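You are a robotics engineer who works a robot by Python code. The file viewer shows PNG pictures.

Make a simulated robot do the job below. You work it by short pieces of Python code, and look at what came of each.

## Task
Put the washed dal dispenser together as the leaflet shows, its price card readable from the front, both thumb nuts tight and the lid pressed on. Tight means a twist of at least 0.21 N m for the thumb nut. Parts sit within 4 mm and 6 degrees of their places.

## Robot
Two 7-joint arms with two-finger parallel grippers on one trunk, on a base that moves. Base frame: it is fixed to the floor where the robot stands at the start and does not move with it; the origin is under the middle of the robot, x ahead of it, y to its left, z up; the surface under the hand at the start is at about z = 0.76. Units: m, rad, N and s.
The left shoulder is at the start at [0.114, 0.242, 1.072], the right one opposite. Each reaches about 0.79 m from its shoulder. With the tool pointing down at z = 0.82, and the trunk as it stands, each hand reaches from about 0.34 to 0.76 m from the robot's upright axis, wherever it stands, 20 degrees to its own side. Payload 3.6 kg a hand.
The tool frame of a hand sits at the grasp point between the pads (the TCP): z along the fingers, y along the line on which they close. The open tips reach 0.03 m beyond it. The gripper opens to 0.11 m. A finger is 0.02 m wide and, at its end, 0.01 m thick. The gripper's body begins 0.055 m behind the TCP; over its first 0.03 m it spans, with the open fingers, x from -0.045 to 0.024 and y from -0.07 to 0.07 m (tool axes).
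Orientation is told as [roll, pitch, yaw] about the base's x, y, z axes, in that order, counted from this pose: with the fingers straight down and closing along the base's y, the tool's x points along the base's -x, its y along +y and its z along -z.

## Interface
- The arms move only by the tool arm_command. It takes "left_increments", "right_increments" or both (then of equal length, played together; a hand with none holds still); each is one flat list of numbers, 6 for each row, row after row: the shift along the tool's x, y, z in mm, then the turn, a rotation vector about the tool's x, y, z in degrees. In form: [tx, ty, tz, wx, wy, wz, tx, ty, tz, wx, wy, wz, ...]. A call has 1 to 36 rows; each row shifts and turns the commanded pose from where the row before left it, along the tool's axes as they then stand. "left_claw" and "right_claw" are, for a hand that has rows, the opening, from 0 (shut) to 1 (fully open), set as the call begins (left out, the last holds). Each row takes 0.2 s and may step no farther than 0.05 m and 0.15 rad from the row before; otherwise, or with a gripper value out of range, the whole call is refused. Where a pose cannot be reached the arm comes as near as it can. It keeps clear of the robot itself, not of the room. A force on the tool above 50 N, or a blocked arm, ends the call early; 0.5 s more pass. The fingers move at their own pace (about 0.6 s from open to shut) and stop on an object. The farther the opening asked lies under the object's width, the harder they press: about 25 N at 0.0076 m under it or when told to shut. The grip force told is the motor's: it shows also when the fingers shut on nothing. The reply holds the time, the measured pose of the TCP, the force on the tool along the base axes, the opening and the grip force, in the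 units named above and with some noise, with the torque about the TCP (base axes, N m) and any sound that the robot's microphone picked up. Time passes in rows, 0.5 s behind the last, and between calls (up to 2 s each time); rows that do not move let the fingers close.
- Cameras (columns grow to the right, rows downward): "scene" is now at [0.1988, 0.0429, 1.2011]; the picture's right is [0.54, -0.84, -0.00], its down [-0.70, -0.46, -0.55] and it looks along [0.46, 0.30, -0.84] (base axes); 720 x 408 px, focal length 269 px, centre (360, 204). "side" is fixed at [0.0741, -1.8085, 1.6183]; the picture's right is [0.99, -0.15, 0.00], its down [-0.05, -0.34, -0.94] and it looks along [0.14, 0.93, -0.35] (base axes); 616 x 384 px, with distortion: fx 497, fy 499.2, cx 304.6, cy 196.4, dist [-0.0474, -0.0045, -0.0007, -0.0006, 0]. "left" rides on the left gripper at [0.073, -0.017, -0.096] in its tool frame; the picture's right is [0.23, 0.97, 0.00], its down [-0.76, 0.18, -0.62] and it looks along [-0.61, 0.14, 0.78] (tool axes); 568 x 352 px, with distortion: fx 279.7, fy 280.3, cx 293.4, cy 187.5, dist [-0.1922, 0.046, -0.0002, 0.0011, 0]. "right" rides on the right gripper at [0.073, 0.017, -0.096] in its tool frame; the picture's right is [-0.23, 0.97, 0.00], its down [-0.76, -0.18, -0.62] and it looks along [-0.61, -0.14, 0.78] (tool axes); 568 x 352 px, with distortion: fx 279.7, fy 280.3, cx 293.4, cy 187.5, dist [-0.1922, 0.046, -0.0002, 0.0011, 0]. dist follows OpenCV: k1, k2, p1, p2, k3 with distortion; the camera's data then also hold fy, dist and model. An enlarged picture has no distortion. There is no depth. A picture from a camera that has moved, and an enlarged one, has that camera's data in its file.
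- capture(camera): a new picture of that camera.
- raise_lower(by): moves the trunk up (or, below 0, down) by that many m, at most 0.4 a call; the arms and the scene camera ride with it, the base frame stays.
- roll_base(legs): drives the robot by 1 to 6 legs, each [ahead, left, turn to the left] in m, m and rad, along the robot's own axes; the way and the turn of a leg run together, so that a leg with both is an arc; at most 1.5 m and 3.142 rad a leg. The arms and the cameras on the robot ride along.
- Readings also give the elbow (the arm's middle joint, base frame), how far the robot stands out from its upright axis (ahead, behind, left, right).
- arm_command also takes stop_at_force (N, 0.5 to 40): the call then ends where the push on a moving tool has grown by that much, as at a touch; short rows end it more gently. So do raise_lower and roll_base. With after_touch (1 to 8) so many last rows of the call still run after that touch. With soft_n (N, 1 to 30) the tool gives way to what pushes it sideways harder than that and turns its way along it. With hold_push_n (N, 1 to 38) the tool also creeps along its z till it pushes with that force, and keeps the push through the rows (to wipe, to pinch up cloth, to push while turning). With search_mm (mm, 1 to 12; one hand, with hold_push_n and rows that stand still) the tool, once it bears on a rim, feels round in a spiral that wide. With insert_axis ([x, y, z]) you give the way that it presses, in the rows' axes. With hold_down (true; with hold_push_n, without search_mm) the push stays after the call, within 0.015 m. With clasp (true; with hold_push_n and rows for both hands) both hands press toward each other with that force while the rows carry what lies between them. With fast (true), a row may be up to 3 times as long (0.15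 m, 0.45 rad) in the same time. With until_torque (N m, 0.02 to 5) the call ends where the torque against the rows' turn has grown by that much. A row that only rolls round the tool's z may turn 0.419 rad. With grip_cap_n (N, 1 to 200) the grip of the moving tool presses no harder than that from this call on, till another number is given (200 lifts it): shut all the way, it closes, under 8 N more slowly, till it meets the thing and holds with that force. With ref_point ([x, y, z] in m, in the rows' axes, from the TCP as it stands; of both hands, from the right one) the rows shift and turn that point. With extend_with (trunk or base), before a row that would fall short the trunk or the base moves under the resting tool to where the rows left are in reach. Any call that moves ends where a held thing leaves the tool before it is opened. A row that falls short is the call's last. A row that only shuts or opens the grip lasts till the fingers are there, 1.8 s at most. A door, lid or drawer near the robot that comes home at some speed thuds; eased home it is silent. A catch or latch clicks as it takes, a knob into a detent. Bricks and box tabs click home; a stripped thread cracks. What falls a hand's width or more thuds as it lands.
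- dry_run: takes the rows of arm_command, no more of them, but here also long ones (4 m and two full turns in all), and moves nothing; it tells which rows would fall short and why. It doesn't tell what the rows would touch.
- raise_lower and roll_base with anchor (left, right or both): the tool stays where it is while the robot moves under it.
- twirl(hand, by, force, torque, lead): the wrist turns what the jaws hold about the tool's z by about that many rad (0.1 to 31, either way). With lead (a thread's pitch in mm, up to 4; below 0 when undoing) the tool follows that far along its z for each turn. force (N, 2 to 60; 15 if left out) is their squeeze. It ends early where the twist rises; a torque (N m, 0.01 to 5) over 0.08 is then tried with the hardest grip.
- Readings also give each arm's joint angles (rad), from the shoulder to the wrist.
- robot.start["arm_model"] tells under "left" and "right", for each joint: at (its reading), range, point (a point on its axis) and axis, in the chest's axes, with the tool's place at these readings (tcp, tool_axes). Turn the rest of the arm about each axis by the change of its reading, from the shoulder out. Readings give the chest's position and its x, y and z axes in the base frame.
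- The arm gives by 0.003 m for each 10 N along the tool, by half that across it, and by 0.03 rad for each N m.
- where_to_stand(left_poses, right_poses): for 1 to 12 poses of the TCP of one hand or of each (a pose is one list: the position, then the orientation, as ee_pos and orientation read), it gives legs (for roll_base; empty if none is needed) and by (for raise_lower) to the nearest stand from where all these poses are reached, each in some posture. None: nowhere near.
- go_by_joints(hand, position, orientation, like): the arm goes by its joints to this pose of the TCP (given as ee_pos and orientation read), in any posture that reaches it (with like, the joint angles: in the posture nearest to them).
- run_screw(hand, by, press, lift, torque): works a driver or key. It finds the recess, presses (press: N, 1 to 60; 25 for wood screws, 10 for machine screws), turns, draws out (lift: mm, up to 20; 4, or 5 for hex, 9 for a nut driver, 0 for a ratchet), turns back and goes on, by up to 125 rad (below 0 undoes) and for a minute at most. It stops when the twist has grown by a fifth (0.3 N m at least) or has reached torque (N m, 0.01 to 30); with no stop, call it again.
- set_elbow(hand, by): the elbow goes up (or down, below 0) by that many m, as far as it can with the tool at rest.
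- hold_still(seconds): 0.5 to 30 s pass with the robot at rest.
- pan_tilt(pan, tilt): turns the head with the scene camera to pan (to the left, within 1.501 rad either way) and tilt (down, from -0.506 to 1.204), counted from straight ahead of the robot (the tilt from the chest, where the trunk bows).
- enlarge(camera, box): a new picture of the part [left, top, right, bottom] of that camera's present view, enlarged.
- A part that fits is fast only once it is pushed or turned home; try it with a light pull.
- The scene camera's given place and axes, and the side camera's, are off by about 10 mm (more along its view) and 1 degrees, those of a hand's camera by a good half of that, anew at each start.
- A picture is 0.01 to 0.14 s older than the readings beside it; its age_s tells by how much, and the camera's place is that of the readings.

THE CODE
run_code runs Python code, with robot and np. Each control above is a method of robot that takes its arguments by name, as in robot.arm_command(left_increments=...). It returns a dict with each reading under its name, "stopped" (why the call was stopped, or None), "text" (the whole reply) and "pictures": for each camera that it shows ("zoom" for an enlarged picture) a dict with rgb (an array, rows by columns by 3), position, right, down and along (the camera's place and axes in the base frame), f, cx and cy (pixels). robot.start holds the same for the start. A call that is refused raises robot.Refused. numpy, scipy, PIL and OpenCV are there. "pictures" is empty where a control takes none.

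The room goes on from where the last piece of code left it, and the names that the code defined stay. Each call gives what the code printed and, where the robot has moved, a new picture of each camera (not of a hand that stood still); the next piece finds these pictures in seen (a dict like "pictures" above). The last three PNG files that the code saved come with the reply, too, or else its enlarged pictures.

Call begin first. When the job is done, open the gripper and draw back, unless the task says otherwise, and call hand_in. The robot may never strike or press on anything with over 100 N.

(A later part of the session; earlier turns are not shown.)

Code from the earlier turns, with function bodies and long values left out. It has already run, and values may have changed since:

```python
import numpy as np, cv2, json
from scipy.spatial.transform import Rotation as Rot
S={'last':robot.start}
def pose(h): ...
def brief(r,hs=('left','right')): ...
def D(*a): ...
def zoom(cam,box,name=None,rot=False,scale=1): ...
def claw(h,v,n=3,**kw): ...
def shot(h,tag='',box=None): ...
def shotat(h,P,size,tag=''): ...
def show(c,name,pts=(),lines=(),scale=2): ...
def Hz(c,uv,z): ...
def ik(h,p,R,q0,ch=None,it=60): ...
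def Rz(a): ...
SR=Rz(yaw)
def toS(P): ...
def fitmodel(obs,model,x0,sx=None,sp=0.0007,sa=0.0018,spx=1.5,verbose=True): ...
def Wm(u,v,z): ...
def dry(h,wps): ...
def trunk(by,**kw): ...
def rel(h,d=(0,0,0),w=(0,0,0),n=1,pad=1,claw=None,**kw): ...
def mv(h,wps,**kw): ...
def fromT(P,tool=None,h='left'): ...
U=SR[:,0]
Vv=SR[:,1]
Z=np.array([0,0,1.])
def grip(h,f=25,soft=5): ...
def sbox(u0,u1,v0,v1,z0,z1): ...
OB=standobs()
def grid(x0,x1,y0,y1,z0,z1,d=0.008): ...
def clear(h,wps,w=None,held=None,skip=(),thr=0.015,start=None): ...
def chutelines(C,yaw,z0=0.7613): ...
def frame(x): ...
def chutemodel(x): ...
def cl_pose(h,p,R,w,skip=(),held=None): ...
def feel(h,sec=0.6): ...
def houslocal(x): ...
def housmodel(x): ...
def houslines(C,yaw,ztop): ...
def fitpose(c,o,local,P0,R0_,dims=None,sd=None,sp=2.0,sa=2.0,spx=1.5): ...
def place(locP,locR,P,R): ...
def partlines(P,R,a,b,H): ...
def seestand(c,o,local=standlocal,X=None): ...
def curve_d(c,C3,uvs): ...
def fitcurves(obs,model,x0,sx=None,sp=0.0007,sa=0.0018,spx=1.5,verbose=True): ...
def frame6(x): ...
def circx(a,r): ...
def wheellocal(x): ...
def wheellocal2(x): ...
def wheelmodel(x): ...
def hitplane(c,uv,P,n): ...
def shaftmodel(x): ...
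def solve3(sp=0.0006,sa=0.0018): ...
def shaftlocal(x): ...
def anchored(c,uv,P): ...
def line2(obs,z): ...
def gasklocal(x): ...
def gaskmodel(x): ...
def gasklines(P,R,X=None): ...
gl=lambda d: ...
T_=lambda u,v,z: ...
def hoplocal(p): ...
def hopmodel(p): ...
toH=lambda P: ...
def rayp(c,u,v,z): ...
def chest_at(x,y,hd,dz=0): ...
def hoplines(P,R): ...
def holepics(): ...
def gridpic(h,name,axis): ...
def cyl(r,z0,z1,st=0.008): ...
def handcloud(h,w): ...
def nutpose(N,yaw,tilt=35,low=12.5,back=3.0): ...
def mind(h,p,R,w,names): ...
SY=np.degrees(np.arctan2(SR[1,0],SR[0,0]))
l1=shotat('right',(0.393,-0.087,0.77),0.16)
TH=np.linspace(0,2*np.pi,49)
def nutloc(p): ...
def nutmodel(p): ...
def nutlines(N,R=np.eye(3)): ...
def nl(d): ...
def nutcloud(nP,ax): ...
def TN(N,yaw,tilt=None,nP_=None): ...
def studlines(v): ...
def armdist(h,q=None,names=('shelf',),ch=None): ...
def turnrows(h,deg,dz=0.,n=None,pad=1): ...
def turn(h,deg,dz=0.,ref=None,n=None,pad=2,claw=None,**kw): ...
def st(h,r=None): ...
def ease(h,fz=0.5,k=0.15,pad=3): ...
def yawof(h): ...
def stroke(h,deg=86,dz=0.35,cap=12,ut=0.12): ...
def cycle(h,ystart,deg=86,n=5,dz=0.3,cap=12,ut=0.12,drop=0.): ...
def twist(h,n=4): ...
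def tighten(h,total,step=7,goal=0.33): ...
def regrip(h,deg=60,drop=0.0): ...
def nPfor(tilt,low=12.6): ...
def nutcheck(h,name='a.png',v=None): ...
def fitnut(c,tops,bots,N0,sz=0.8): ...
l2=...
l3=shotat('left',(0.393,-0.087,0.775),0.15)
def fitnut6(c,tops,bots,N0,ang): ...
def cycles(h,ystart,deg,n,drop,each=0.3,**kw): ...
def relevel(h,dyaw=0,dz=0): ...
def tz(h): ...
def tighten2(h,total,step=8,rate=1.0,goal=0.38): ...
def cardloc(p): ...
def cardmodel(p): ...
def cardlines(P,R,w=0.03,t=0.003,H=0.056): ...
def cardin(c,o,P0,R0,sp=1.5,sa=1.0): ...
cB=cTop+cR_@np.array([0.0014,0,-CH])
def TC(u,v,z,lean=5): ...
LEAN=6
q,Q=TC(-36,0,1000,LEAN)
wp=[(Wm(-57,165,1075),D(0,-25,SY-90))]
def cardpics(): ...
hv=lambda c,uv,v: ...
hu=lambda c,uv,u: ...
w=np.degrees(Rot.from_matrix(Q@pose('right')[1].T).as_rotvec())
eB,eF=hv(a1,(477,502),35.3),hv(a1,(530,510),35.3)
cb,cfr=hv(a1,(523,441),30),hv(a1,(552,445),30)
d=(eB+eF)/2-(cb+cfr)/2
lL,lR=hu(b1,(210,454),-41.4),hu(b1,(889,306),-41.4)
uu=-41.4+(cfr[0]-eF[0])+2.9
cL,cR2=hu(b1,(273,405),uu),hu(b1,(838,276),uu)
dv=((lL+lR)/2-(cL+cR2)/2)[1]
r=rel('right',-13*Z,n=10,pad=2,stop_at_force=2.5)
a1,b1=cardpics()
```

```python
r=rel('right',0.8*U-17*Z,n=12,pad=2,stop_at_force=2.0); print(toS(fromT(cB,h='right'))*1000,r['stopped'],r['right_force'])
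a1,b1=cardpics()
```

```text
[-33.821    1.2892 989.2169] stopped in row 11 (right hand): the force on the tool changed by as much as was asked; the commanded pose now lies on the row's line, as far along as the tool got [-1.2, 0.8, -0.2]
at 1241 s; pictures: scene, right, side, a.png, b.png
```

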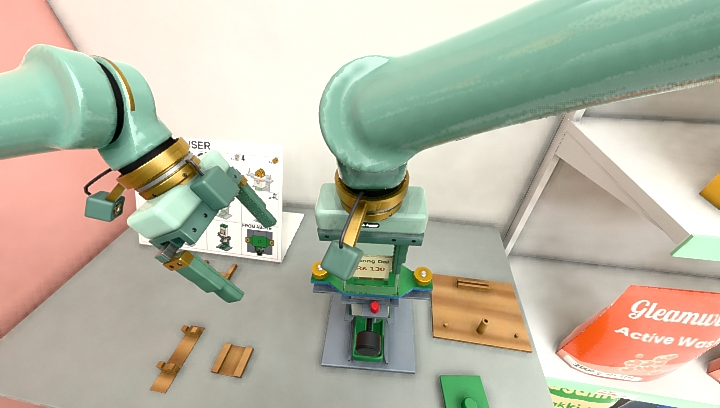

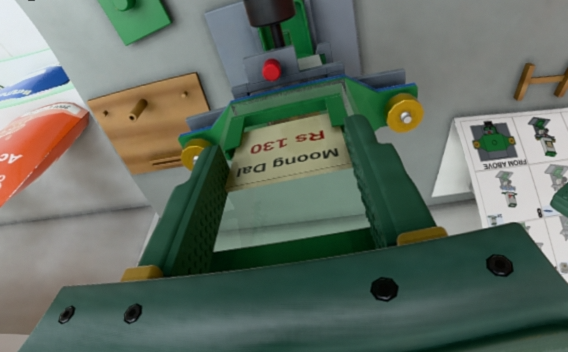

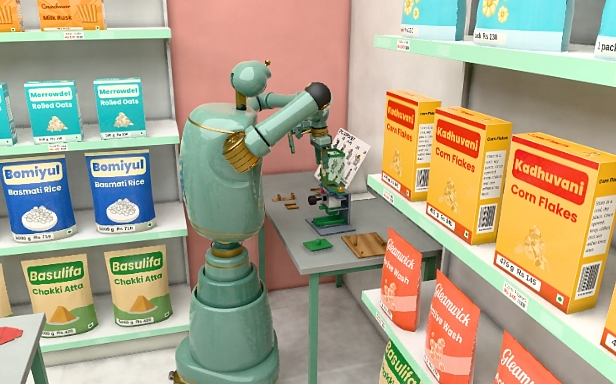

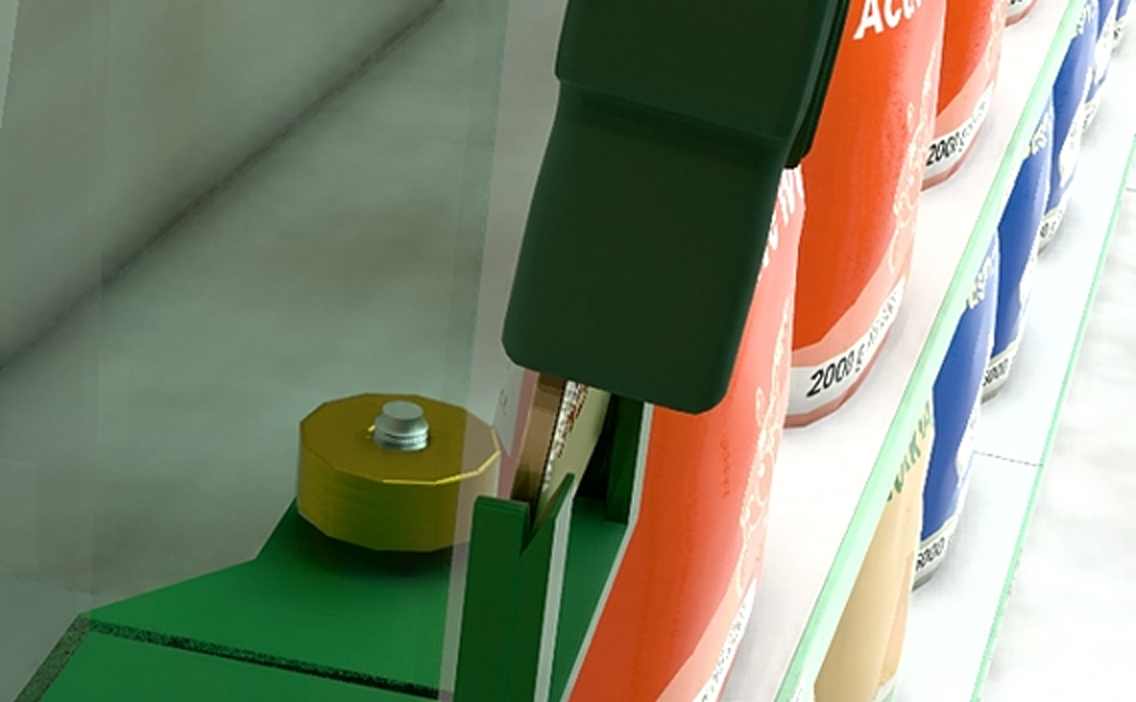

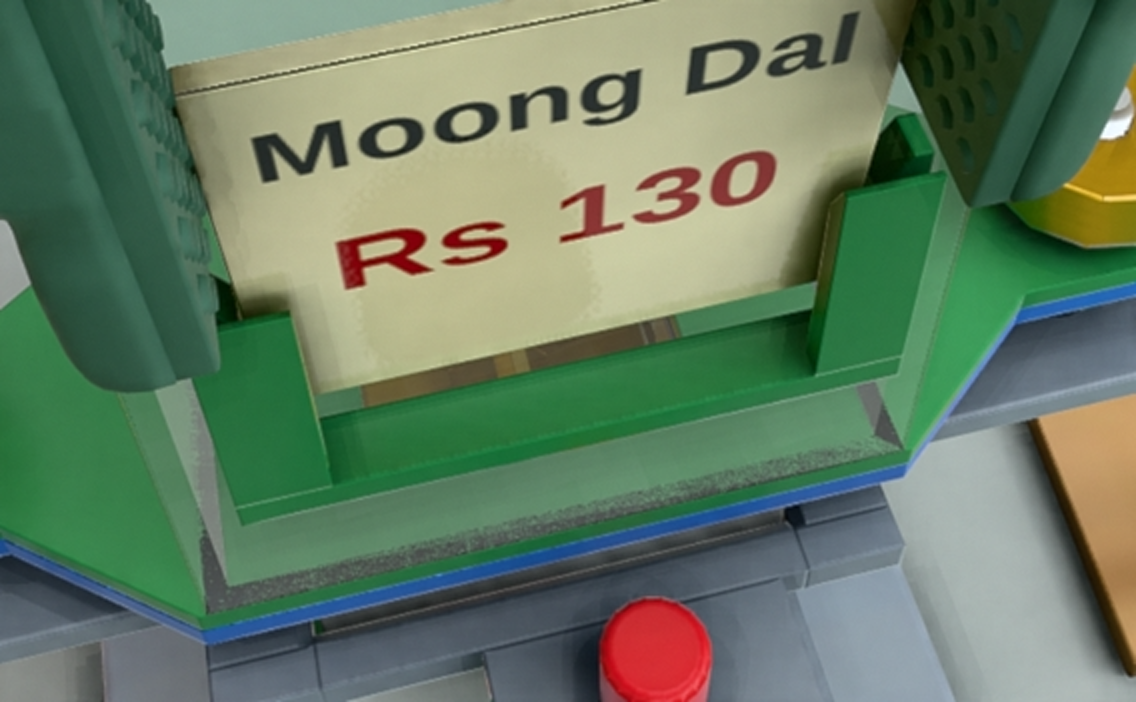

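```python
r=claw('right',0.63,n=4); brief(r,('right',))
r=rel('right',-25*U+10*Z,n=6,pad=2,stop_at_force=3); brief(r,('right',))
a1=shotat('left',Wm(-38,20,1012),0.12); show(a1,'a.png')
b1=shotat('right',Wm(-38,0,1005),0.12); show(b1,'b.png')
```

```text
right pos [0.4357 0.1086 1.0564] ori [ 0.2 -6.5 12.3] F [-0.2, -0.3, -0.4] T [-0.01, -0.06, 0.0] w 0.0693 g 0.1
   right joints allow a turn about the tool's z of: [1.745, -5.585] | stops so far: 1 t= 1241.9
right pos [0.4108 0.1005 1.068 ] ori [ 0.3 -6.5 12.3] F [0.0, 0.1, -0.3] T [0.03, -0.01, -0.01] w 0.0693 g 0.1
   right joints allow a turn about the tool's z of: [1.745, -5.76] | stops so far: 1 t= 1243.7
at 1244 s; pictures: scene, right, side, a.png, b.png
```

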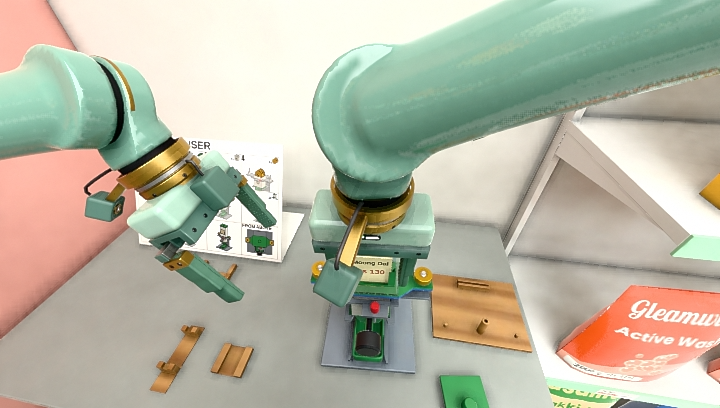

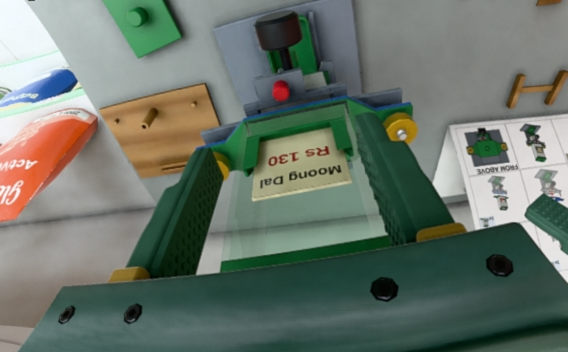

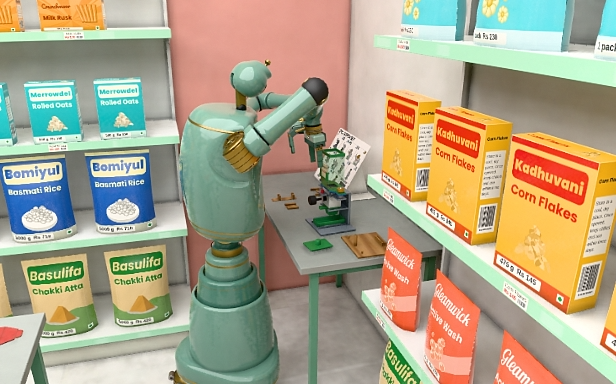

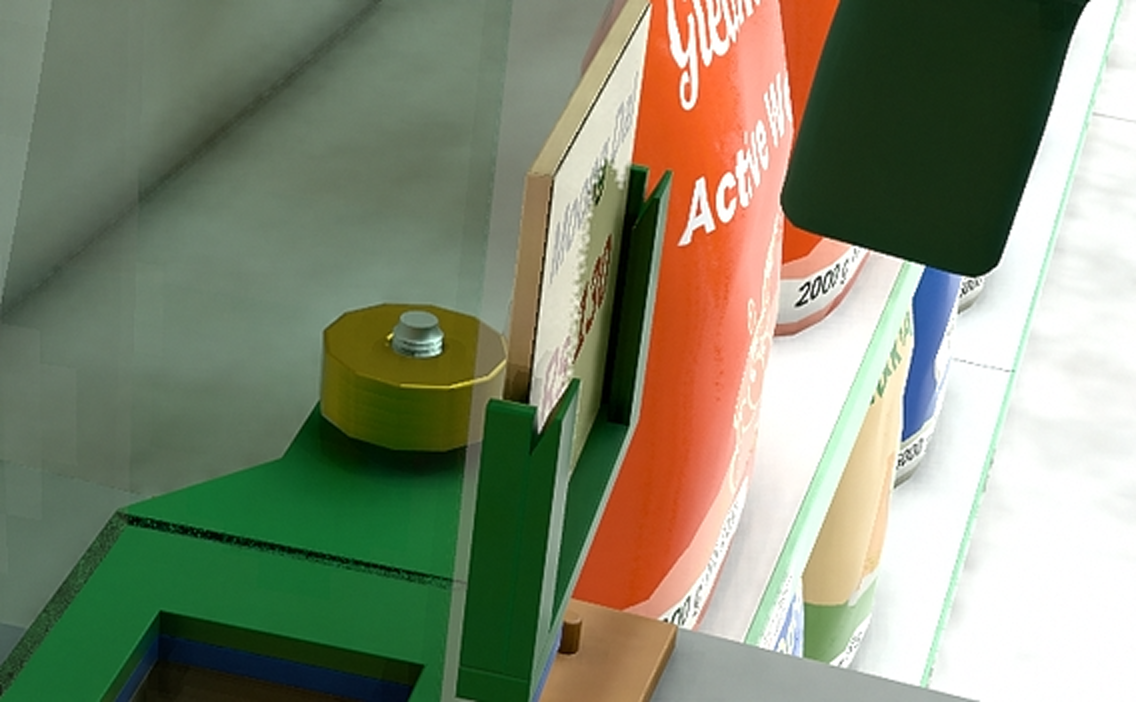

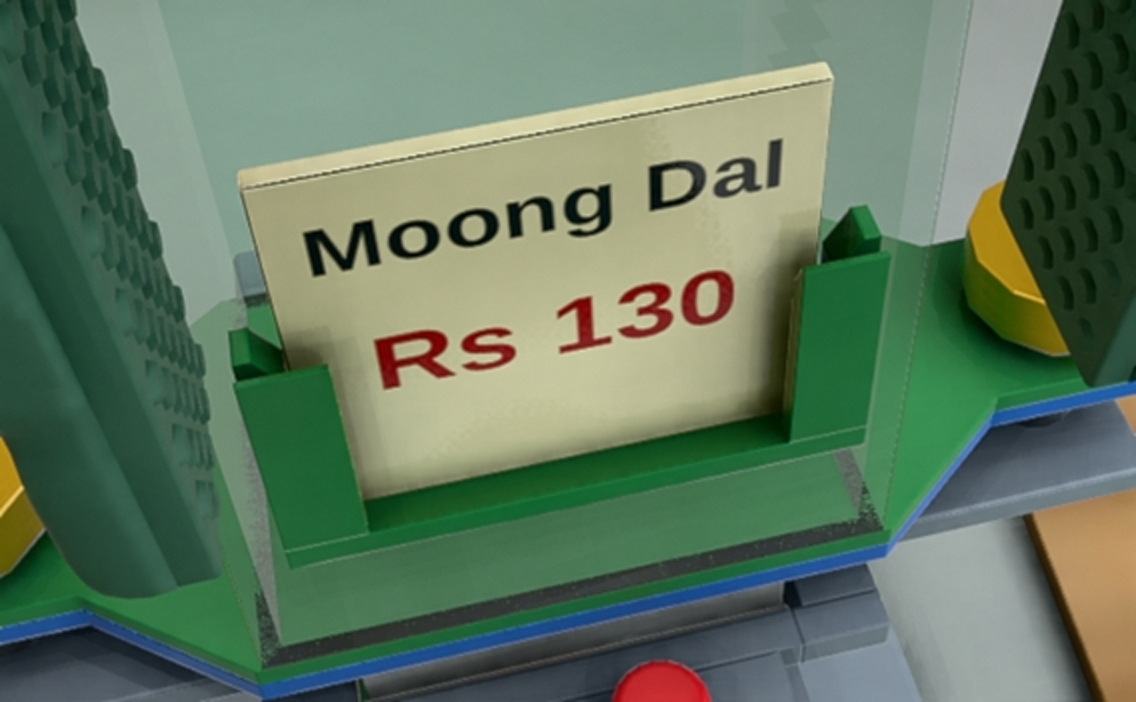

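```python
OB['card']=sbox(-39,-33,-31,31,979,1037)
wp=[((0.38,-0.03,1.07),D(0,0,40)),((0.393,-0.087,0.95),D(0,0,80)),((0.393,-0.087,0.88),D(0,0,104))]
ok=dry('right',wp+[((0.393,-0.087,0.80),D(0,0,104))]); m=clear('right',wp,thr=0.04)
if ok and m>0.012:
    r=mv('right',wp,step=0.035,claw=0.7)
    l4=shotat('right',(0.393,-0.087,0.775),0.17); show(l4,'a.png')
```

```text
every row is in reach
close: {'fing-hopper': (25, 0, 0.0), 'fing-holder': (30, 0, 0.0), 'fing-card': (21, 0, 0.0)}
right pos [ 0.395  -0.0875  0.8789] ori [ -0.1   0.2 103.8] F [0.1, -0.3, -0.4] T [-0.02, 0.01, -0.02] w 0.0773 g 0.1
   right joints allow a turn about the tool's z of: [2.793, -3.316] | stops so far: 1 t= 1247.6
   err [ 2.  -0.5 -1.1] [-0.14 -0.15 -0.18] q [1.751, 0.55, -2.005, 2.178, 1.754, -1.442, 0.255]
at 1248 s; pictures: scene, right, side, a.png
```

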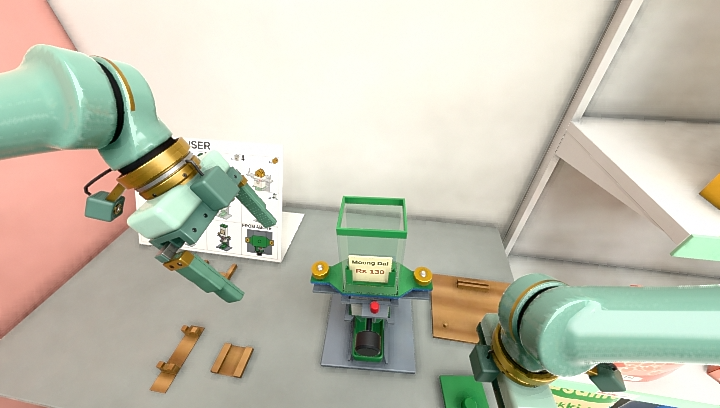

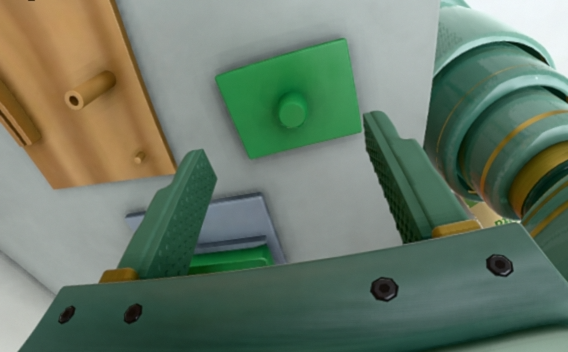

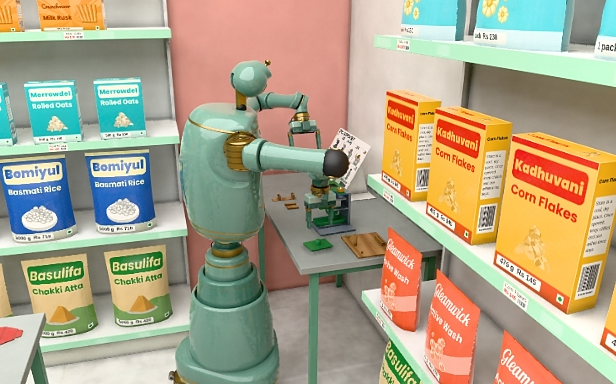

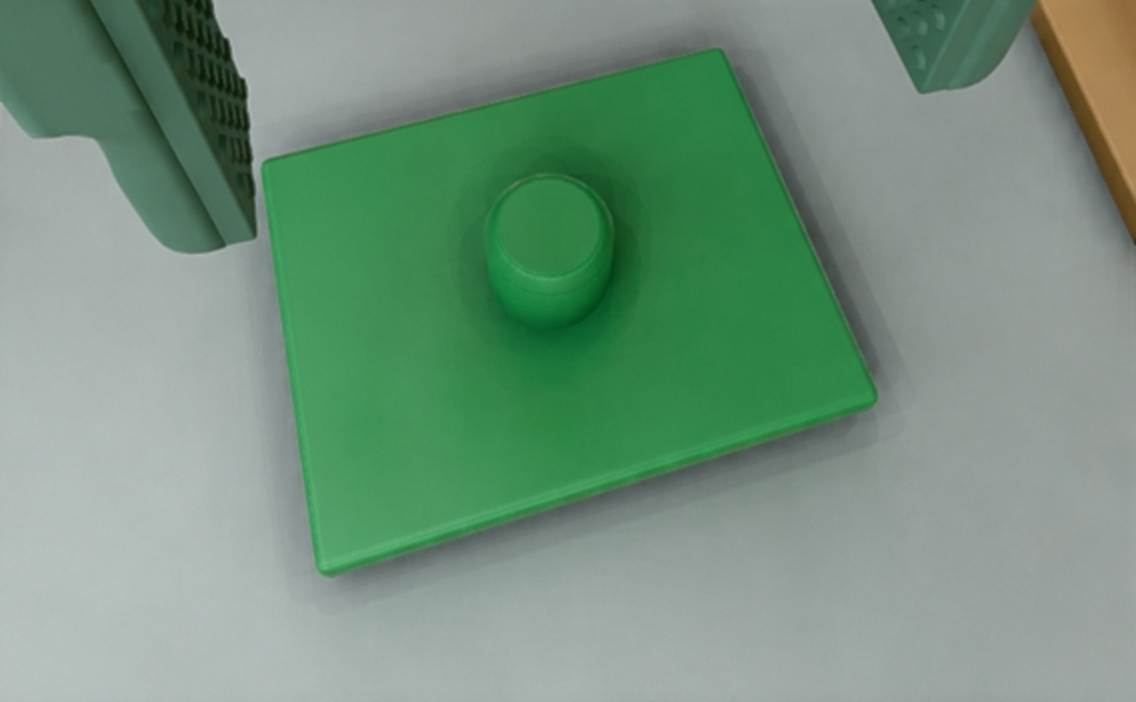

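```python
def lidloc(p):
    a,b=p['a'],p['b']; return {'BL':(a,b,0),'BR':(a,-b,0),'FR':(-a,-b,0),'FL':(-a,b,0),'K':(0,0,p['k']),'BRb':(a,-b,-p['t'])}
def lidmodel(p):
    R=Rz(np.radians(p['yaw'])); c=np.array([p['x'],p['y'],p['z']]); return {k:(c+R@np.array(v,float))/1000 for k,v in lidloc(p).items()}
ol4={'BL':(260,161),'BR':(721,46),'FR':(880,395),'FL':(316,570),'K':(549,226)}
ol2={'BL':(163,521),'FL':(657,648),'FR':(856,119)}
ol3={'BR':(84,397),'FR':(362,228),'K':(546,267),'BRb':(88,428)}
ol1={'BL':(134,295),'FL':(428,691),'FR':(923,262)}
LP,cs=fitmodel([(l4,ol4),(l2,ol2),(l3,ol3),(l1,ol1)],lidmodel,dict(x=393,y=-87,z=772,yaw=102,a=34,b=45,k=18,t=4))
Ml=lidmodel(LP); Rl=Rz(np.radians(LP['yaw'])); cl_=np.array([LP['x'],LP['y'],LP['z']])/1000
for uv in((113,447),(108,470),(720,700)):
    print(np.round((hitplane(cs[2],uv,cl_+Rl@np.array([LP['a']/1000-0.0035,0,0]),Rl[:,0])-cl_)@Rl*1000,1))
```

```text
{'x': (390.97, 0.46), 'y': (-78.94, 0.51), 'z': (771.66, 0.74), 'yaw': (106.57, 0.11), 'a': (36.35, 0.13), 'b': (47.21, 0.15), 'k': (19.02, 0.3), 't': (4.88, 0.31)}
 view err mm [-0.12 -0.77  0.61] deg [0.01 0.01 0.05] rms 1.5 {}
 view err mm [-0.66  0.87 -0.2 ] deg [ 0.   -0.03  0.07] rms 2.6 {'FL': [5.0, 0.0]}
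 view err mm [0.49 0.79 0.09] deg [ 0.08 -0.02  0.02] rms 1.4 {}
 view err mm [ 0.27 -0.9  -0.48] deg [-0.1  -0.03 -0.05] rms 0.8 {}
[ 32.8 -45.3  -8.7]
[ 32.8 -46.1 -12.5]
[ 32.8  41.8 -12.8]
at 1248 s; pictures: none, as the robot has not moved
```

```python
cl2=cl_-(cs[0]['position']-l4['position'])
Ql=D(0,0,LP['yaw']); ql=cl2+0.032*Z
r=mv('right',[(ql+0.012*Z,Ql)],claw=0.36,stop_at_force=3)
p,R=pose('right'); r=rel('right',(ql-p)*1000,n=5,pad=2,stop_at_force=2.5); p,R=pose('right'); print((p-ql)*1000,r['stopped'])
def lidlines(P,R):
    a,b=0.0362,0.047; f=lambda L:[P+R@np.array(q) for q in L]
    return [f([(a,b,0),(a,-b,0),(-a,-b,0),(-a,b,0),(a,b,0)]),f([(0.008*np.cos(t),0.008*np.sin(t),0.019) for t in TH])]
l5=shot('right'); show(l5,'a.png',lines=lidlines(cl2,Rl))
```

```text
right pos [ 0.3918 -0.0776  0.8161] ori [ -0.1   0.1 106.7] F [-0.7, -0.2, 0.2] T [0.04, -0.02, -0.02] w 0.0392 g 0.1
   right joints allow a turn about the tool's z of: [2.793, -3.142] | stops so far: 1 t= 1251.4
   err [0.8 0.6 1. ] [-0.04 -0.07  0.12] q [1.585, 0.49, -2.046, 2.065, 1.571, -1.381, 0.202]
[ 0.6822  0.2604 -1.2654] None
at 1253 s; pictures: scene, right, side, a.png
```

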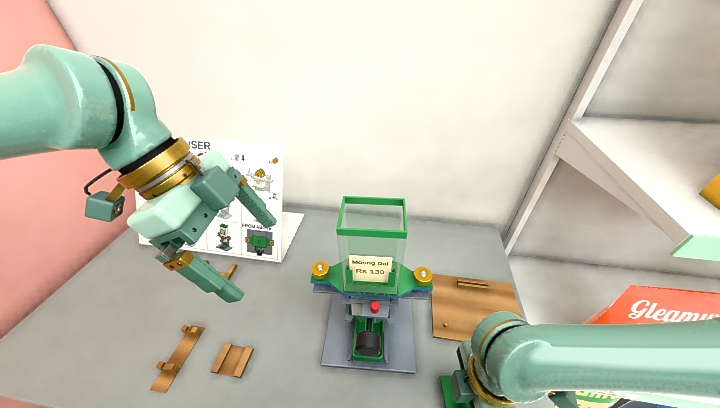

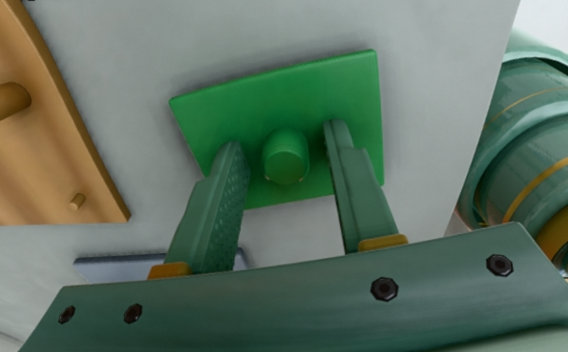

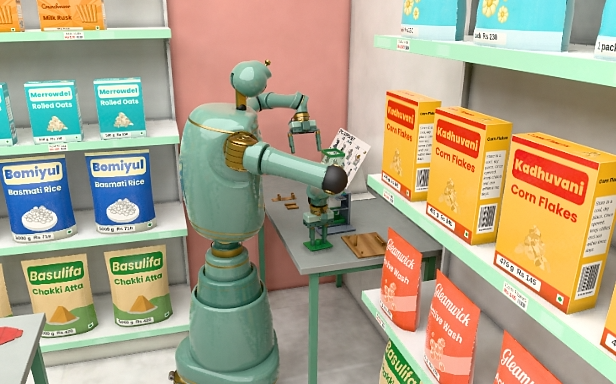

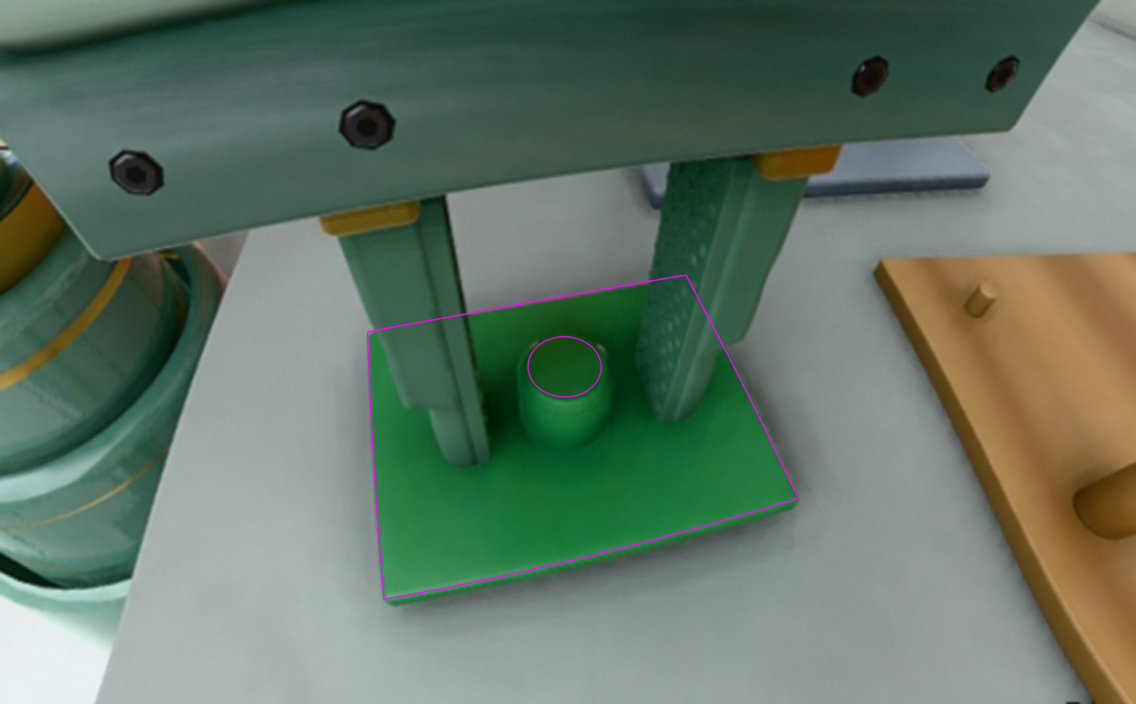

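```python
r=grip('right',25,5)
pg_,_=pose('right')
r=rel('right',50*Z,n=6,pad=2); brief(r,('right',)); print(feel('right'))
p,R=pose('right'); l6=shotat('right',cl2+p-pg_,0.15); show(l6,'a.png')
zoom('side',[295,205,345,250],'c.png',scale=2)
```

```text
grip 0.0211 -> 0.0207 24.2 [-0.4, -0.1, 1.7] [0.01, -0.01, 0.02]
right pos [ 0.3914 -0.0772  0.8533] ori [  0.1   0.1 106.6] F [-0.1, 0.1, -0.5] T [0.0, -0.01, -0.01] w 0.0207 g 24.2
   right joints allow a turn about the tool's z of: [2.793, -3.142] | stops so far: 1 t= 1258.6
[ 0.28  0.21 -0.97]
at 1259 s; pictures: scene, right, side, a.png, c.png
```

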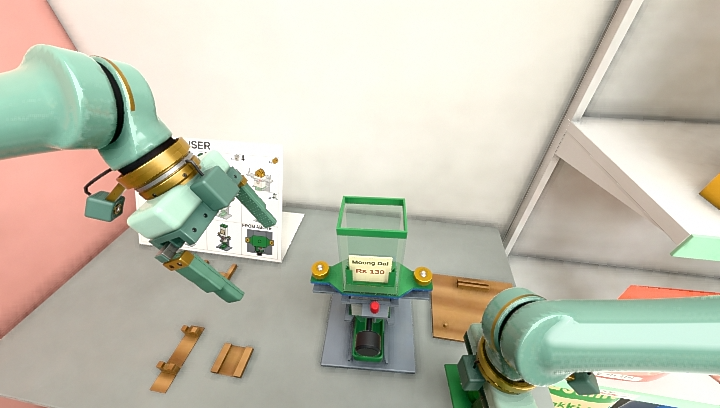

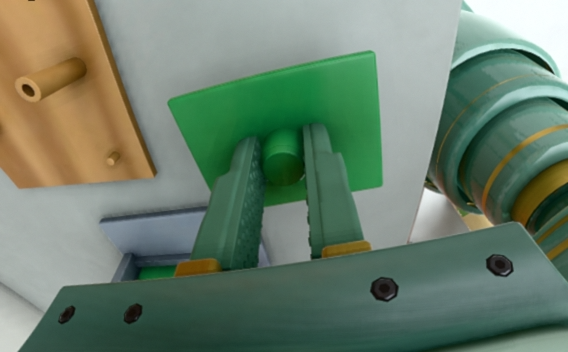

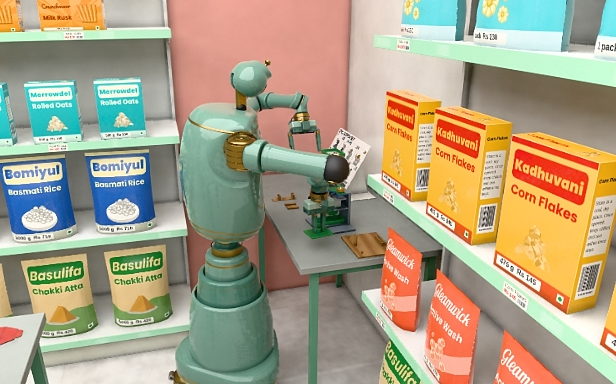

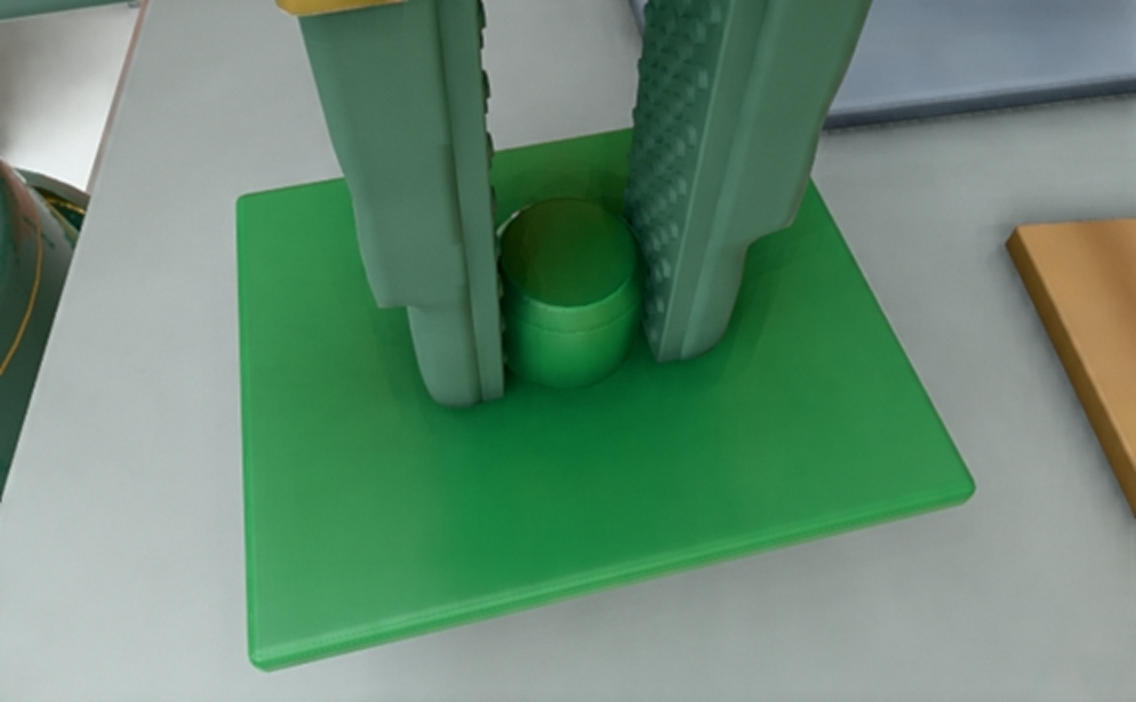

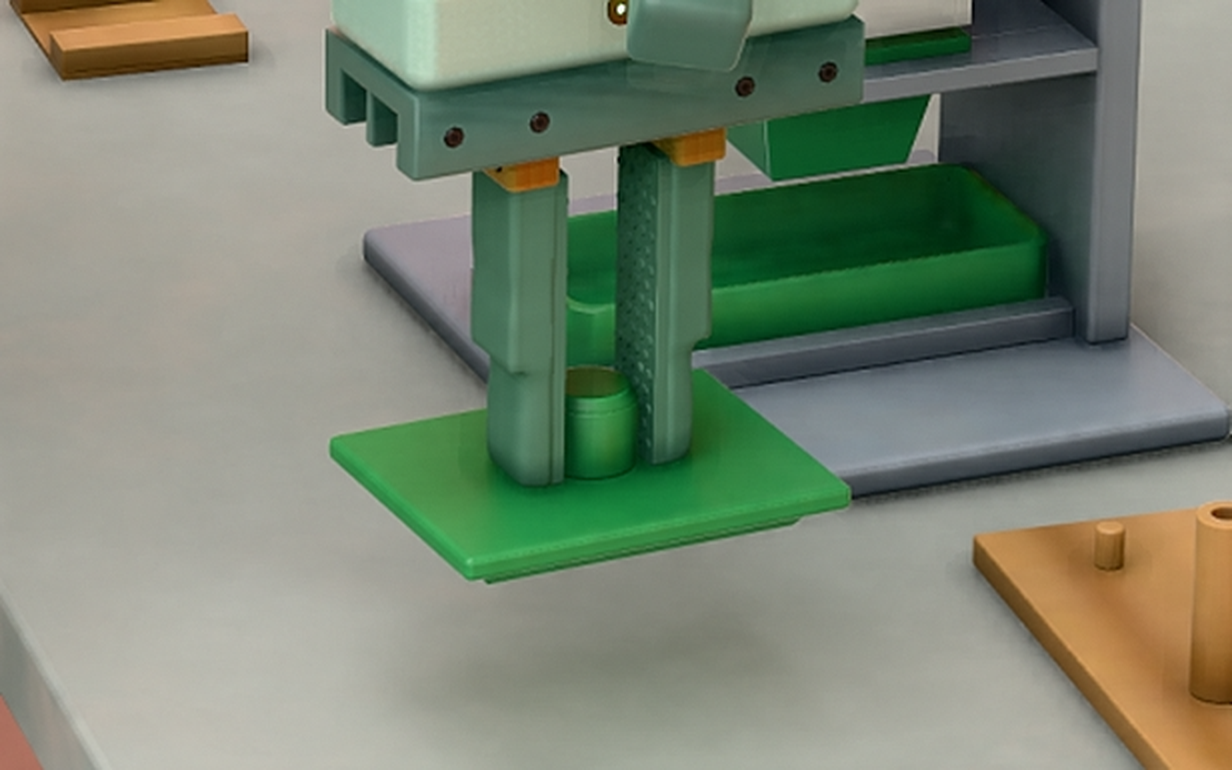

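```python
p,R=pose('right')
P,R_,d=fitpose(l6,{'BL':(235,197),'FL':(248,662),'FR':(978,484),'K':(568,251)},lambda d:lidloc(LP),cl2+p-pg_,Rl,sp=1.0,sa=0.7)
tp,tR=l6['tool']; lP=tR.T@(P-tp); lR=tR.T@R_; print(lP*1000,np.degrees(Rot.from_matrix(np.diag([-1,1,-1.])@lR).as_euler('xyz')))
TL=lambda u,v,z:place(lP,lR,Wm(u,v,z),SR)
heldl=grid(-.037,.037,-.048,.048,-.013,0,.006)@lR.T+lP
OB.pop('lid',None)
r=trunk(0.08)
q,Q=TL(0,0,1112)
wp=[((0.40,-0.08,1.05),D(0,0,70)),((0.43,-0.03,1.17),D(0,0,30)),TL(0,0,1135),TL(0,0,1115)]
ok=dry('right',wp+[TL(0,0,1085)]); m=clear('right',wp,held=heldl,thr=0.04); print(ik('right',q,Q,S['last']['right_joint angles']))
```

```text
shift mm [ 0.99  0.55 -0.07] turn deg [-0.8   0.18 -0.11] rms px 1.24 {}
[-0.1479  0.0346 30.7087] [ 0.3395  0.6581 -0.167 ]
left pos [0.3932 0.2631 1.1566] ori [  0.2 -24.9 -77.5] F [-0.1, 0.0, -0.1] T [-0.04, 0.0, -0.01] w 0.1098 g 0.1
right pos [ 0.3901 -0.0774  0.9316] ori [ -0.2  -0.1 106.7] F [0.2, -0.4, 0.1] T [-0.02, 0.0, -0.02] w 0.0207 g 24.5
   stops so far: 1 t= 1260.8
[-0.377, 0.386] [0.0699, 0.0299, 1.2613]
every row is in reach
close: {'held-hopper': (16, 3, 1.0), 'fing-hopper': (29, 3, 1.0)}
(array([ 2.1225, -0.1477, -1.946 ,  1.2681,  2.6129, -1.5831,  1.4942]), True)
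at 1261 s; pictures: scene, right, left, side
```

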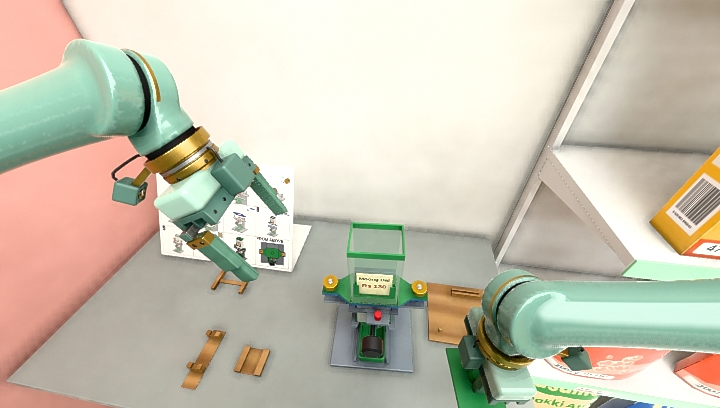

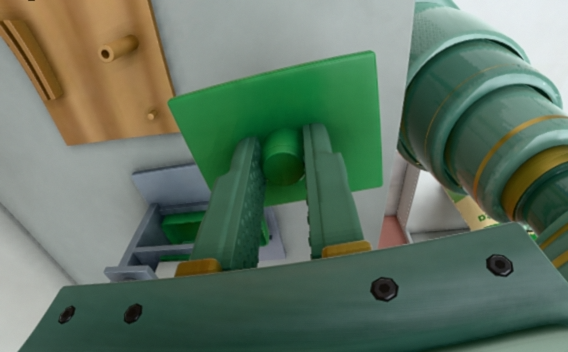

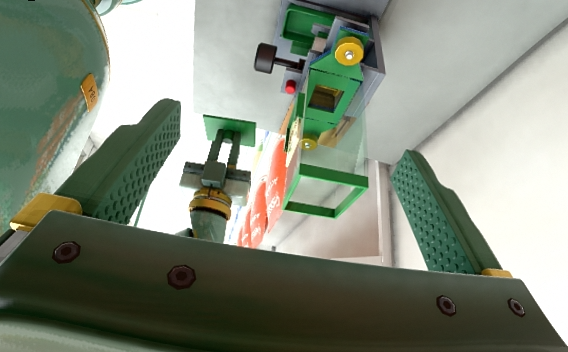

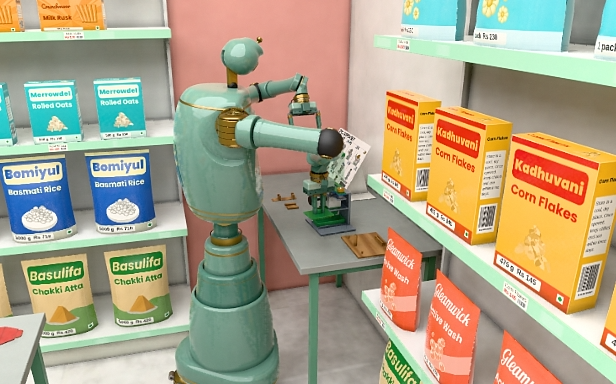

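```python
lR=np.diag([-1,1,-1.])@Rz(np.radians(-0.15))
wpl=[(Wm(15,175,1115),D(0,-50,SY-90))]
if dry('left',wpl) and clear('left',wpl,thr=0.05)>0.03: r=mv('left',wpl,fine=0)
a2=shotat('left',Wm(0,0,1090),0.16); show(a2,'c.png')
wp=[((0.40,-0.08,1.05),D(0,0,70)),((0.43,-0.03,1.17),D(0,0,30)),TL(0,0,1135)]
r=mv('right',wp,step=0.03,fine=0)
r=mv('right',[TL(0,0,1106)],stop_at_force=3); print(toS(fromT(lP,h='right'))*1000)
def lidpics():
    a=shotat('left',Wm(0,20,1090),0.12); show(a,'a.png')
    b=shotat('right',Wm(-15,0,1088),0.15); show(b,'b.png'); return a,b
a3,b3=lidpics()
```

```text
every row is in reach
close: {}
left pos [0.4564 0.2928 1.1159] ori [ -0.7 -50.2 -76.9] F [0.2, -0.4, 0.4] T [0.0, -0.03, -0.02] w 0.1098 g 0.1
   left joints allow a turn about the tool's z of: [2.443, -3.665] | stops so far: 1 t= 1262.2
   err [-2.9  1.4  0.9] [-0.29  0.42  0.15] q [1.234, 1.403, -1.173, 2.005, 2.503, -1.161, -0.646]
right pos [0.4813 0.1156 1.1683] ori [ 0.2 -0.3 12.5] F [0.8, 0.1, -0.9] T [0.0, 0.01, 0.04] w 0.0207 g 24.5
   right joints allow a turn about the tool's z of: [1.571, -5.236] | stops so far: 1 t= 1266.5
   err [-0.8 -1.6  2.6] [ 0.23 -0.24  0.01] q [2.108, -0.124, -1.868, 1.25, 2.621, -1.682, 1.539]
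right pos [0.4816 0.1173 1.1372] ori [ 0.1  0.1 12.3] F [-1.3, -0.6, 0.0] T [-0.01, -0.03, -0.06] w 0.0207 g 24.9
   right joints allow a turn about the tool's z of: [1.745, -5.236] | stops so far: 1 t= 1268.1
   err [-0.5  0.1  0.5] [ 0.04  0.07 -0.22] q [2.054, -0.134, -1.892, 1.26, 2.56, -1.628, 1.538]
[  -0.4687    0.2652 1106.4912]
at 1268 s; pictures: scene, right, left, side, c.png, a.png, b.png
```

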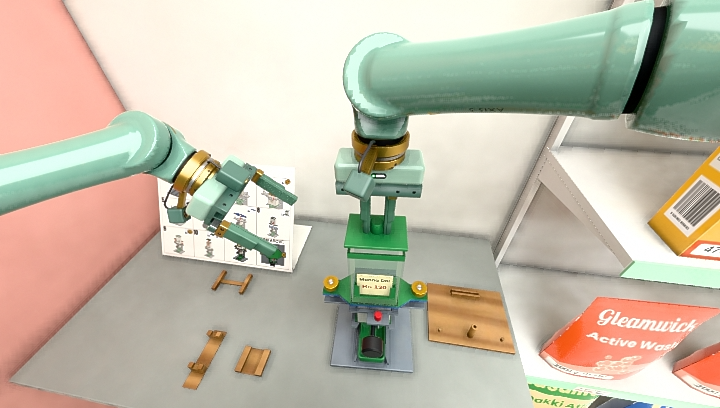

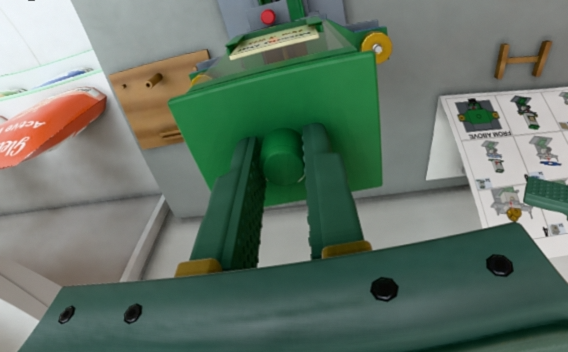

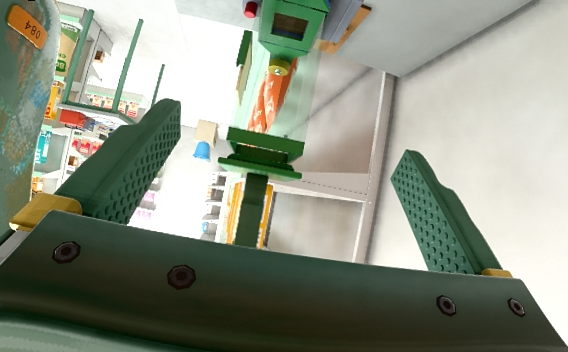

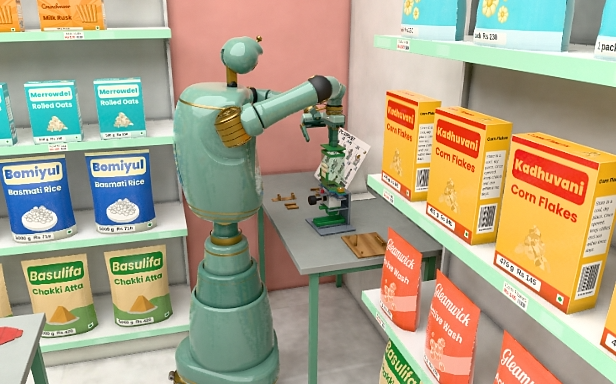

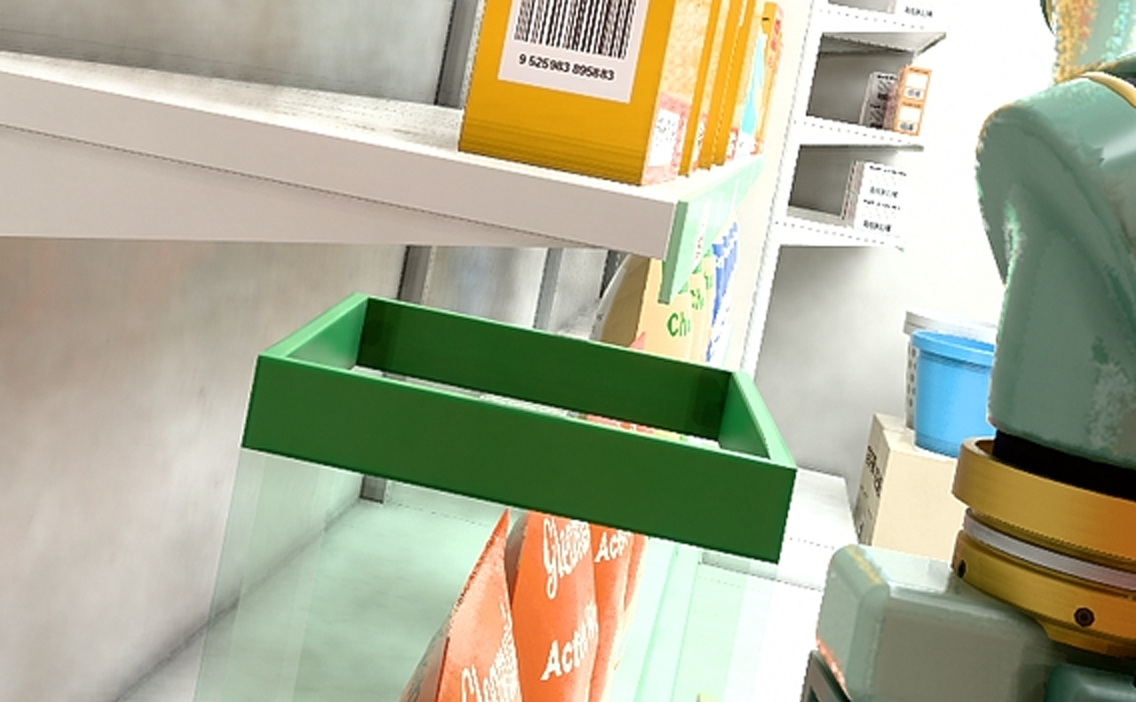

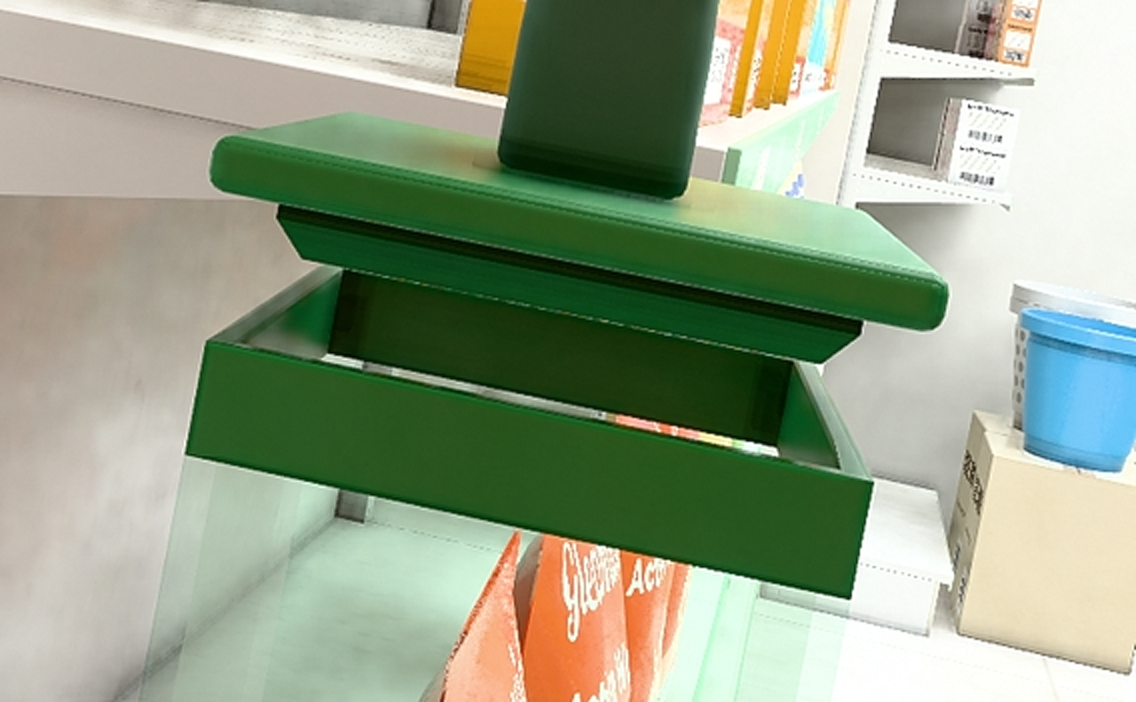

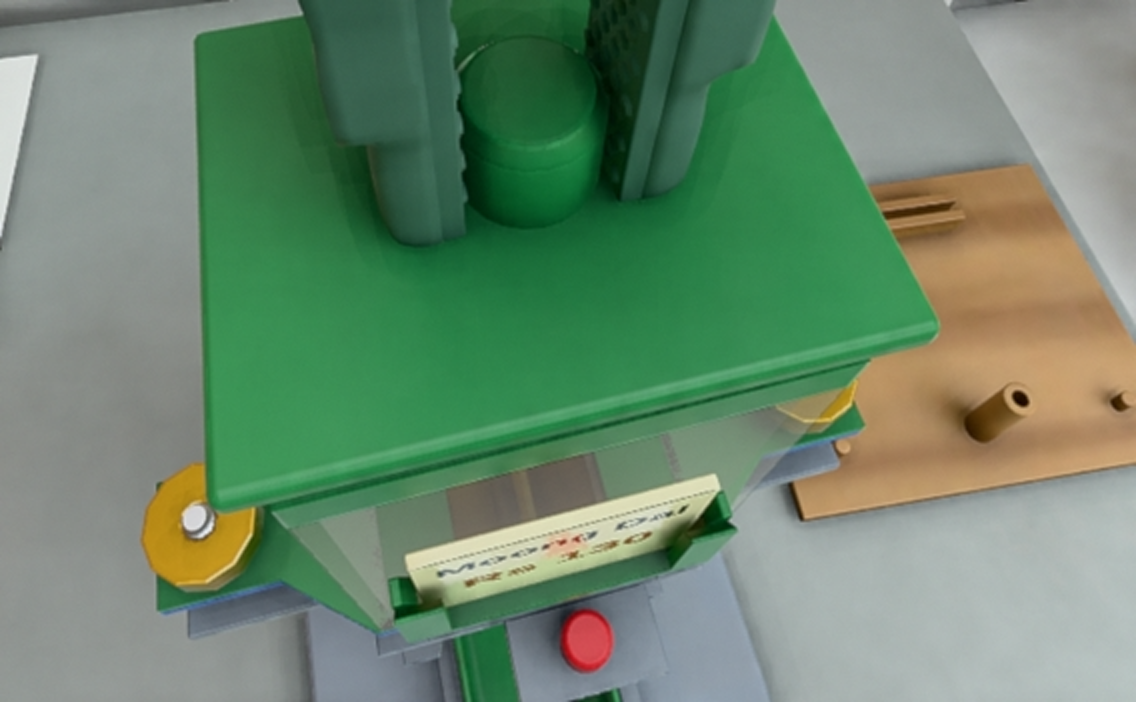

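```python
rb,rf=hv(a3,(206,342),44.3),hv(a3,(873,482),44.3); lb,lf=hv(a3,(209,163),46.9),hv(a3,(947,306),46.9)
print(rb,rf,lb,lf); du=((rb+rf)/2-(lb+lf)/2)[0]; print('du',du,'pitch',np.degrees(np.arctan2(rb[2]-rf[2],rb[0]-rf[0])),np.degrees(np.arctan2(lb[2]-lf[2],lb[0]-lf[0])))
p,R=b3['tool']; zl=(p+R@lP)[2]
rL,rR=[toS(Hz(b3,uv,zl-(lb[2]+lf[2])/2000-0.0024+(rb[2]+rf[2])/2000))*1000 for uv in((271,513),(871,360))]; lL,lR_=[toS(Hz(b3,uv,zl))*1000 for uv in((207,503),(942,321))]
print(rL,rR,lL,lR_); dv=((rL+rR)/2-(lL+lR_)/2)[1]; dyaw=np.degrees(np.arctan2(rR[0]-rL[0],rL[1]-rR[1])-np.arctan2(lR_[0]-lL[0],lL[1]-lR_[1])); print('dv',dv,'du2',((rL+rR)/2-(lL+lR_)/2)[0]-2.4,'dyaw',dyaw)
```

```text
[  34.3304   44.3    1085.1678] [ -33.7283   44.3    1085.1618] [  36.9953   46.9    1103.5215] [ -37.0521   46.9    1103.878 ]
du 0.32944501273534144 pitch 0.005034524653635432 -0.27585678629729743
[ -33.9602   44.2685 1085.5563] [ -33.8632  -45.4522 1085.5563] [ -36.2322   47.8337 1106.4912] [ -36.4456  -47.2173 1106.4912]
dv -0.9000747011490127 du2 0.02723479019198871 dyaw 0.1905613875952508
at 1268 s; pictures: none, as the robot has not moved
```

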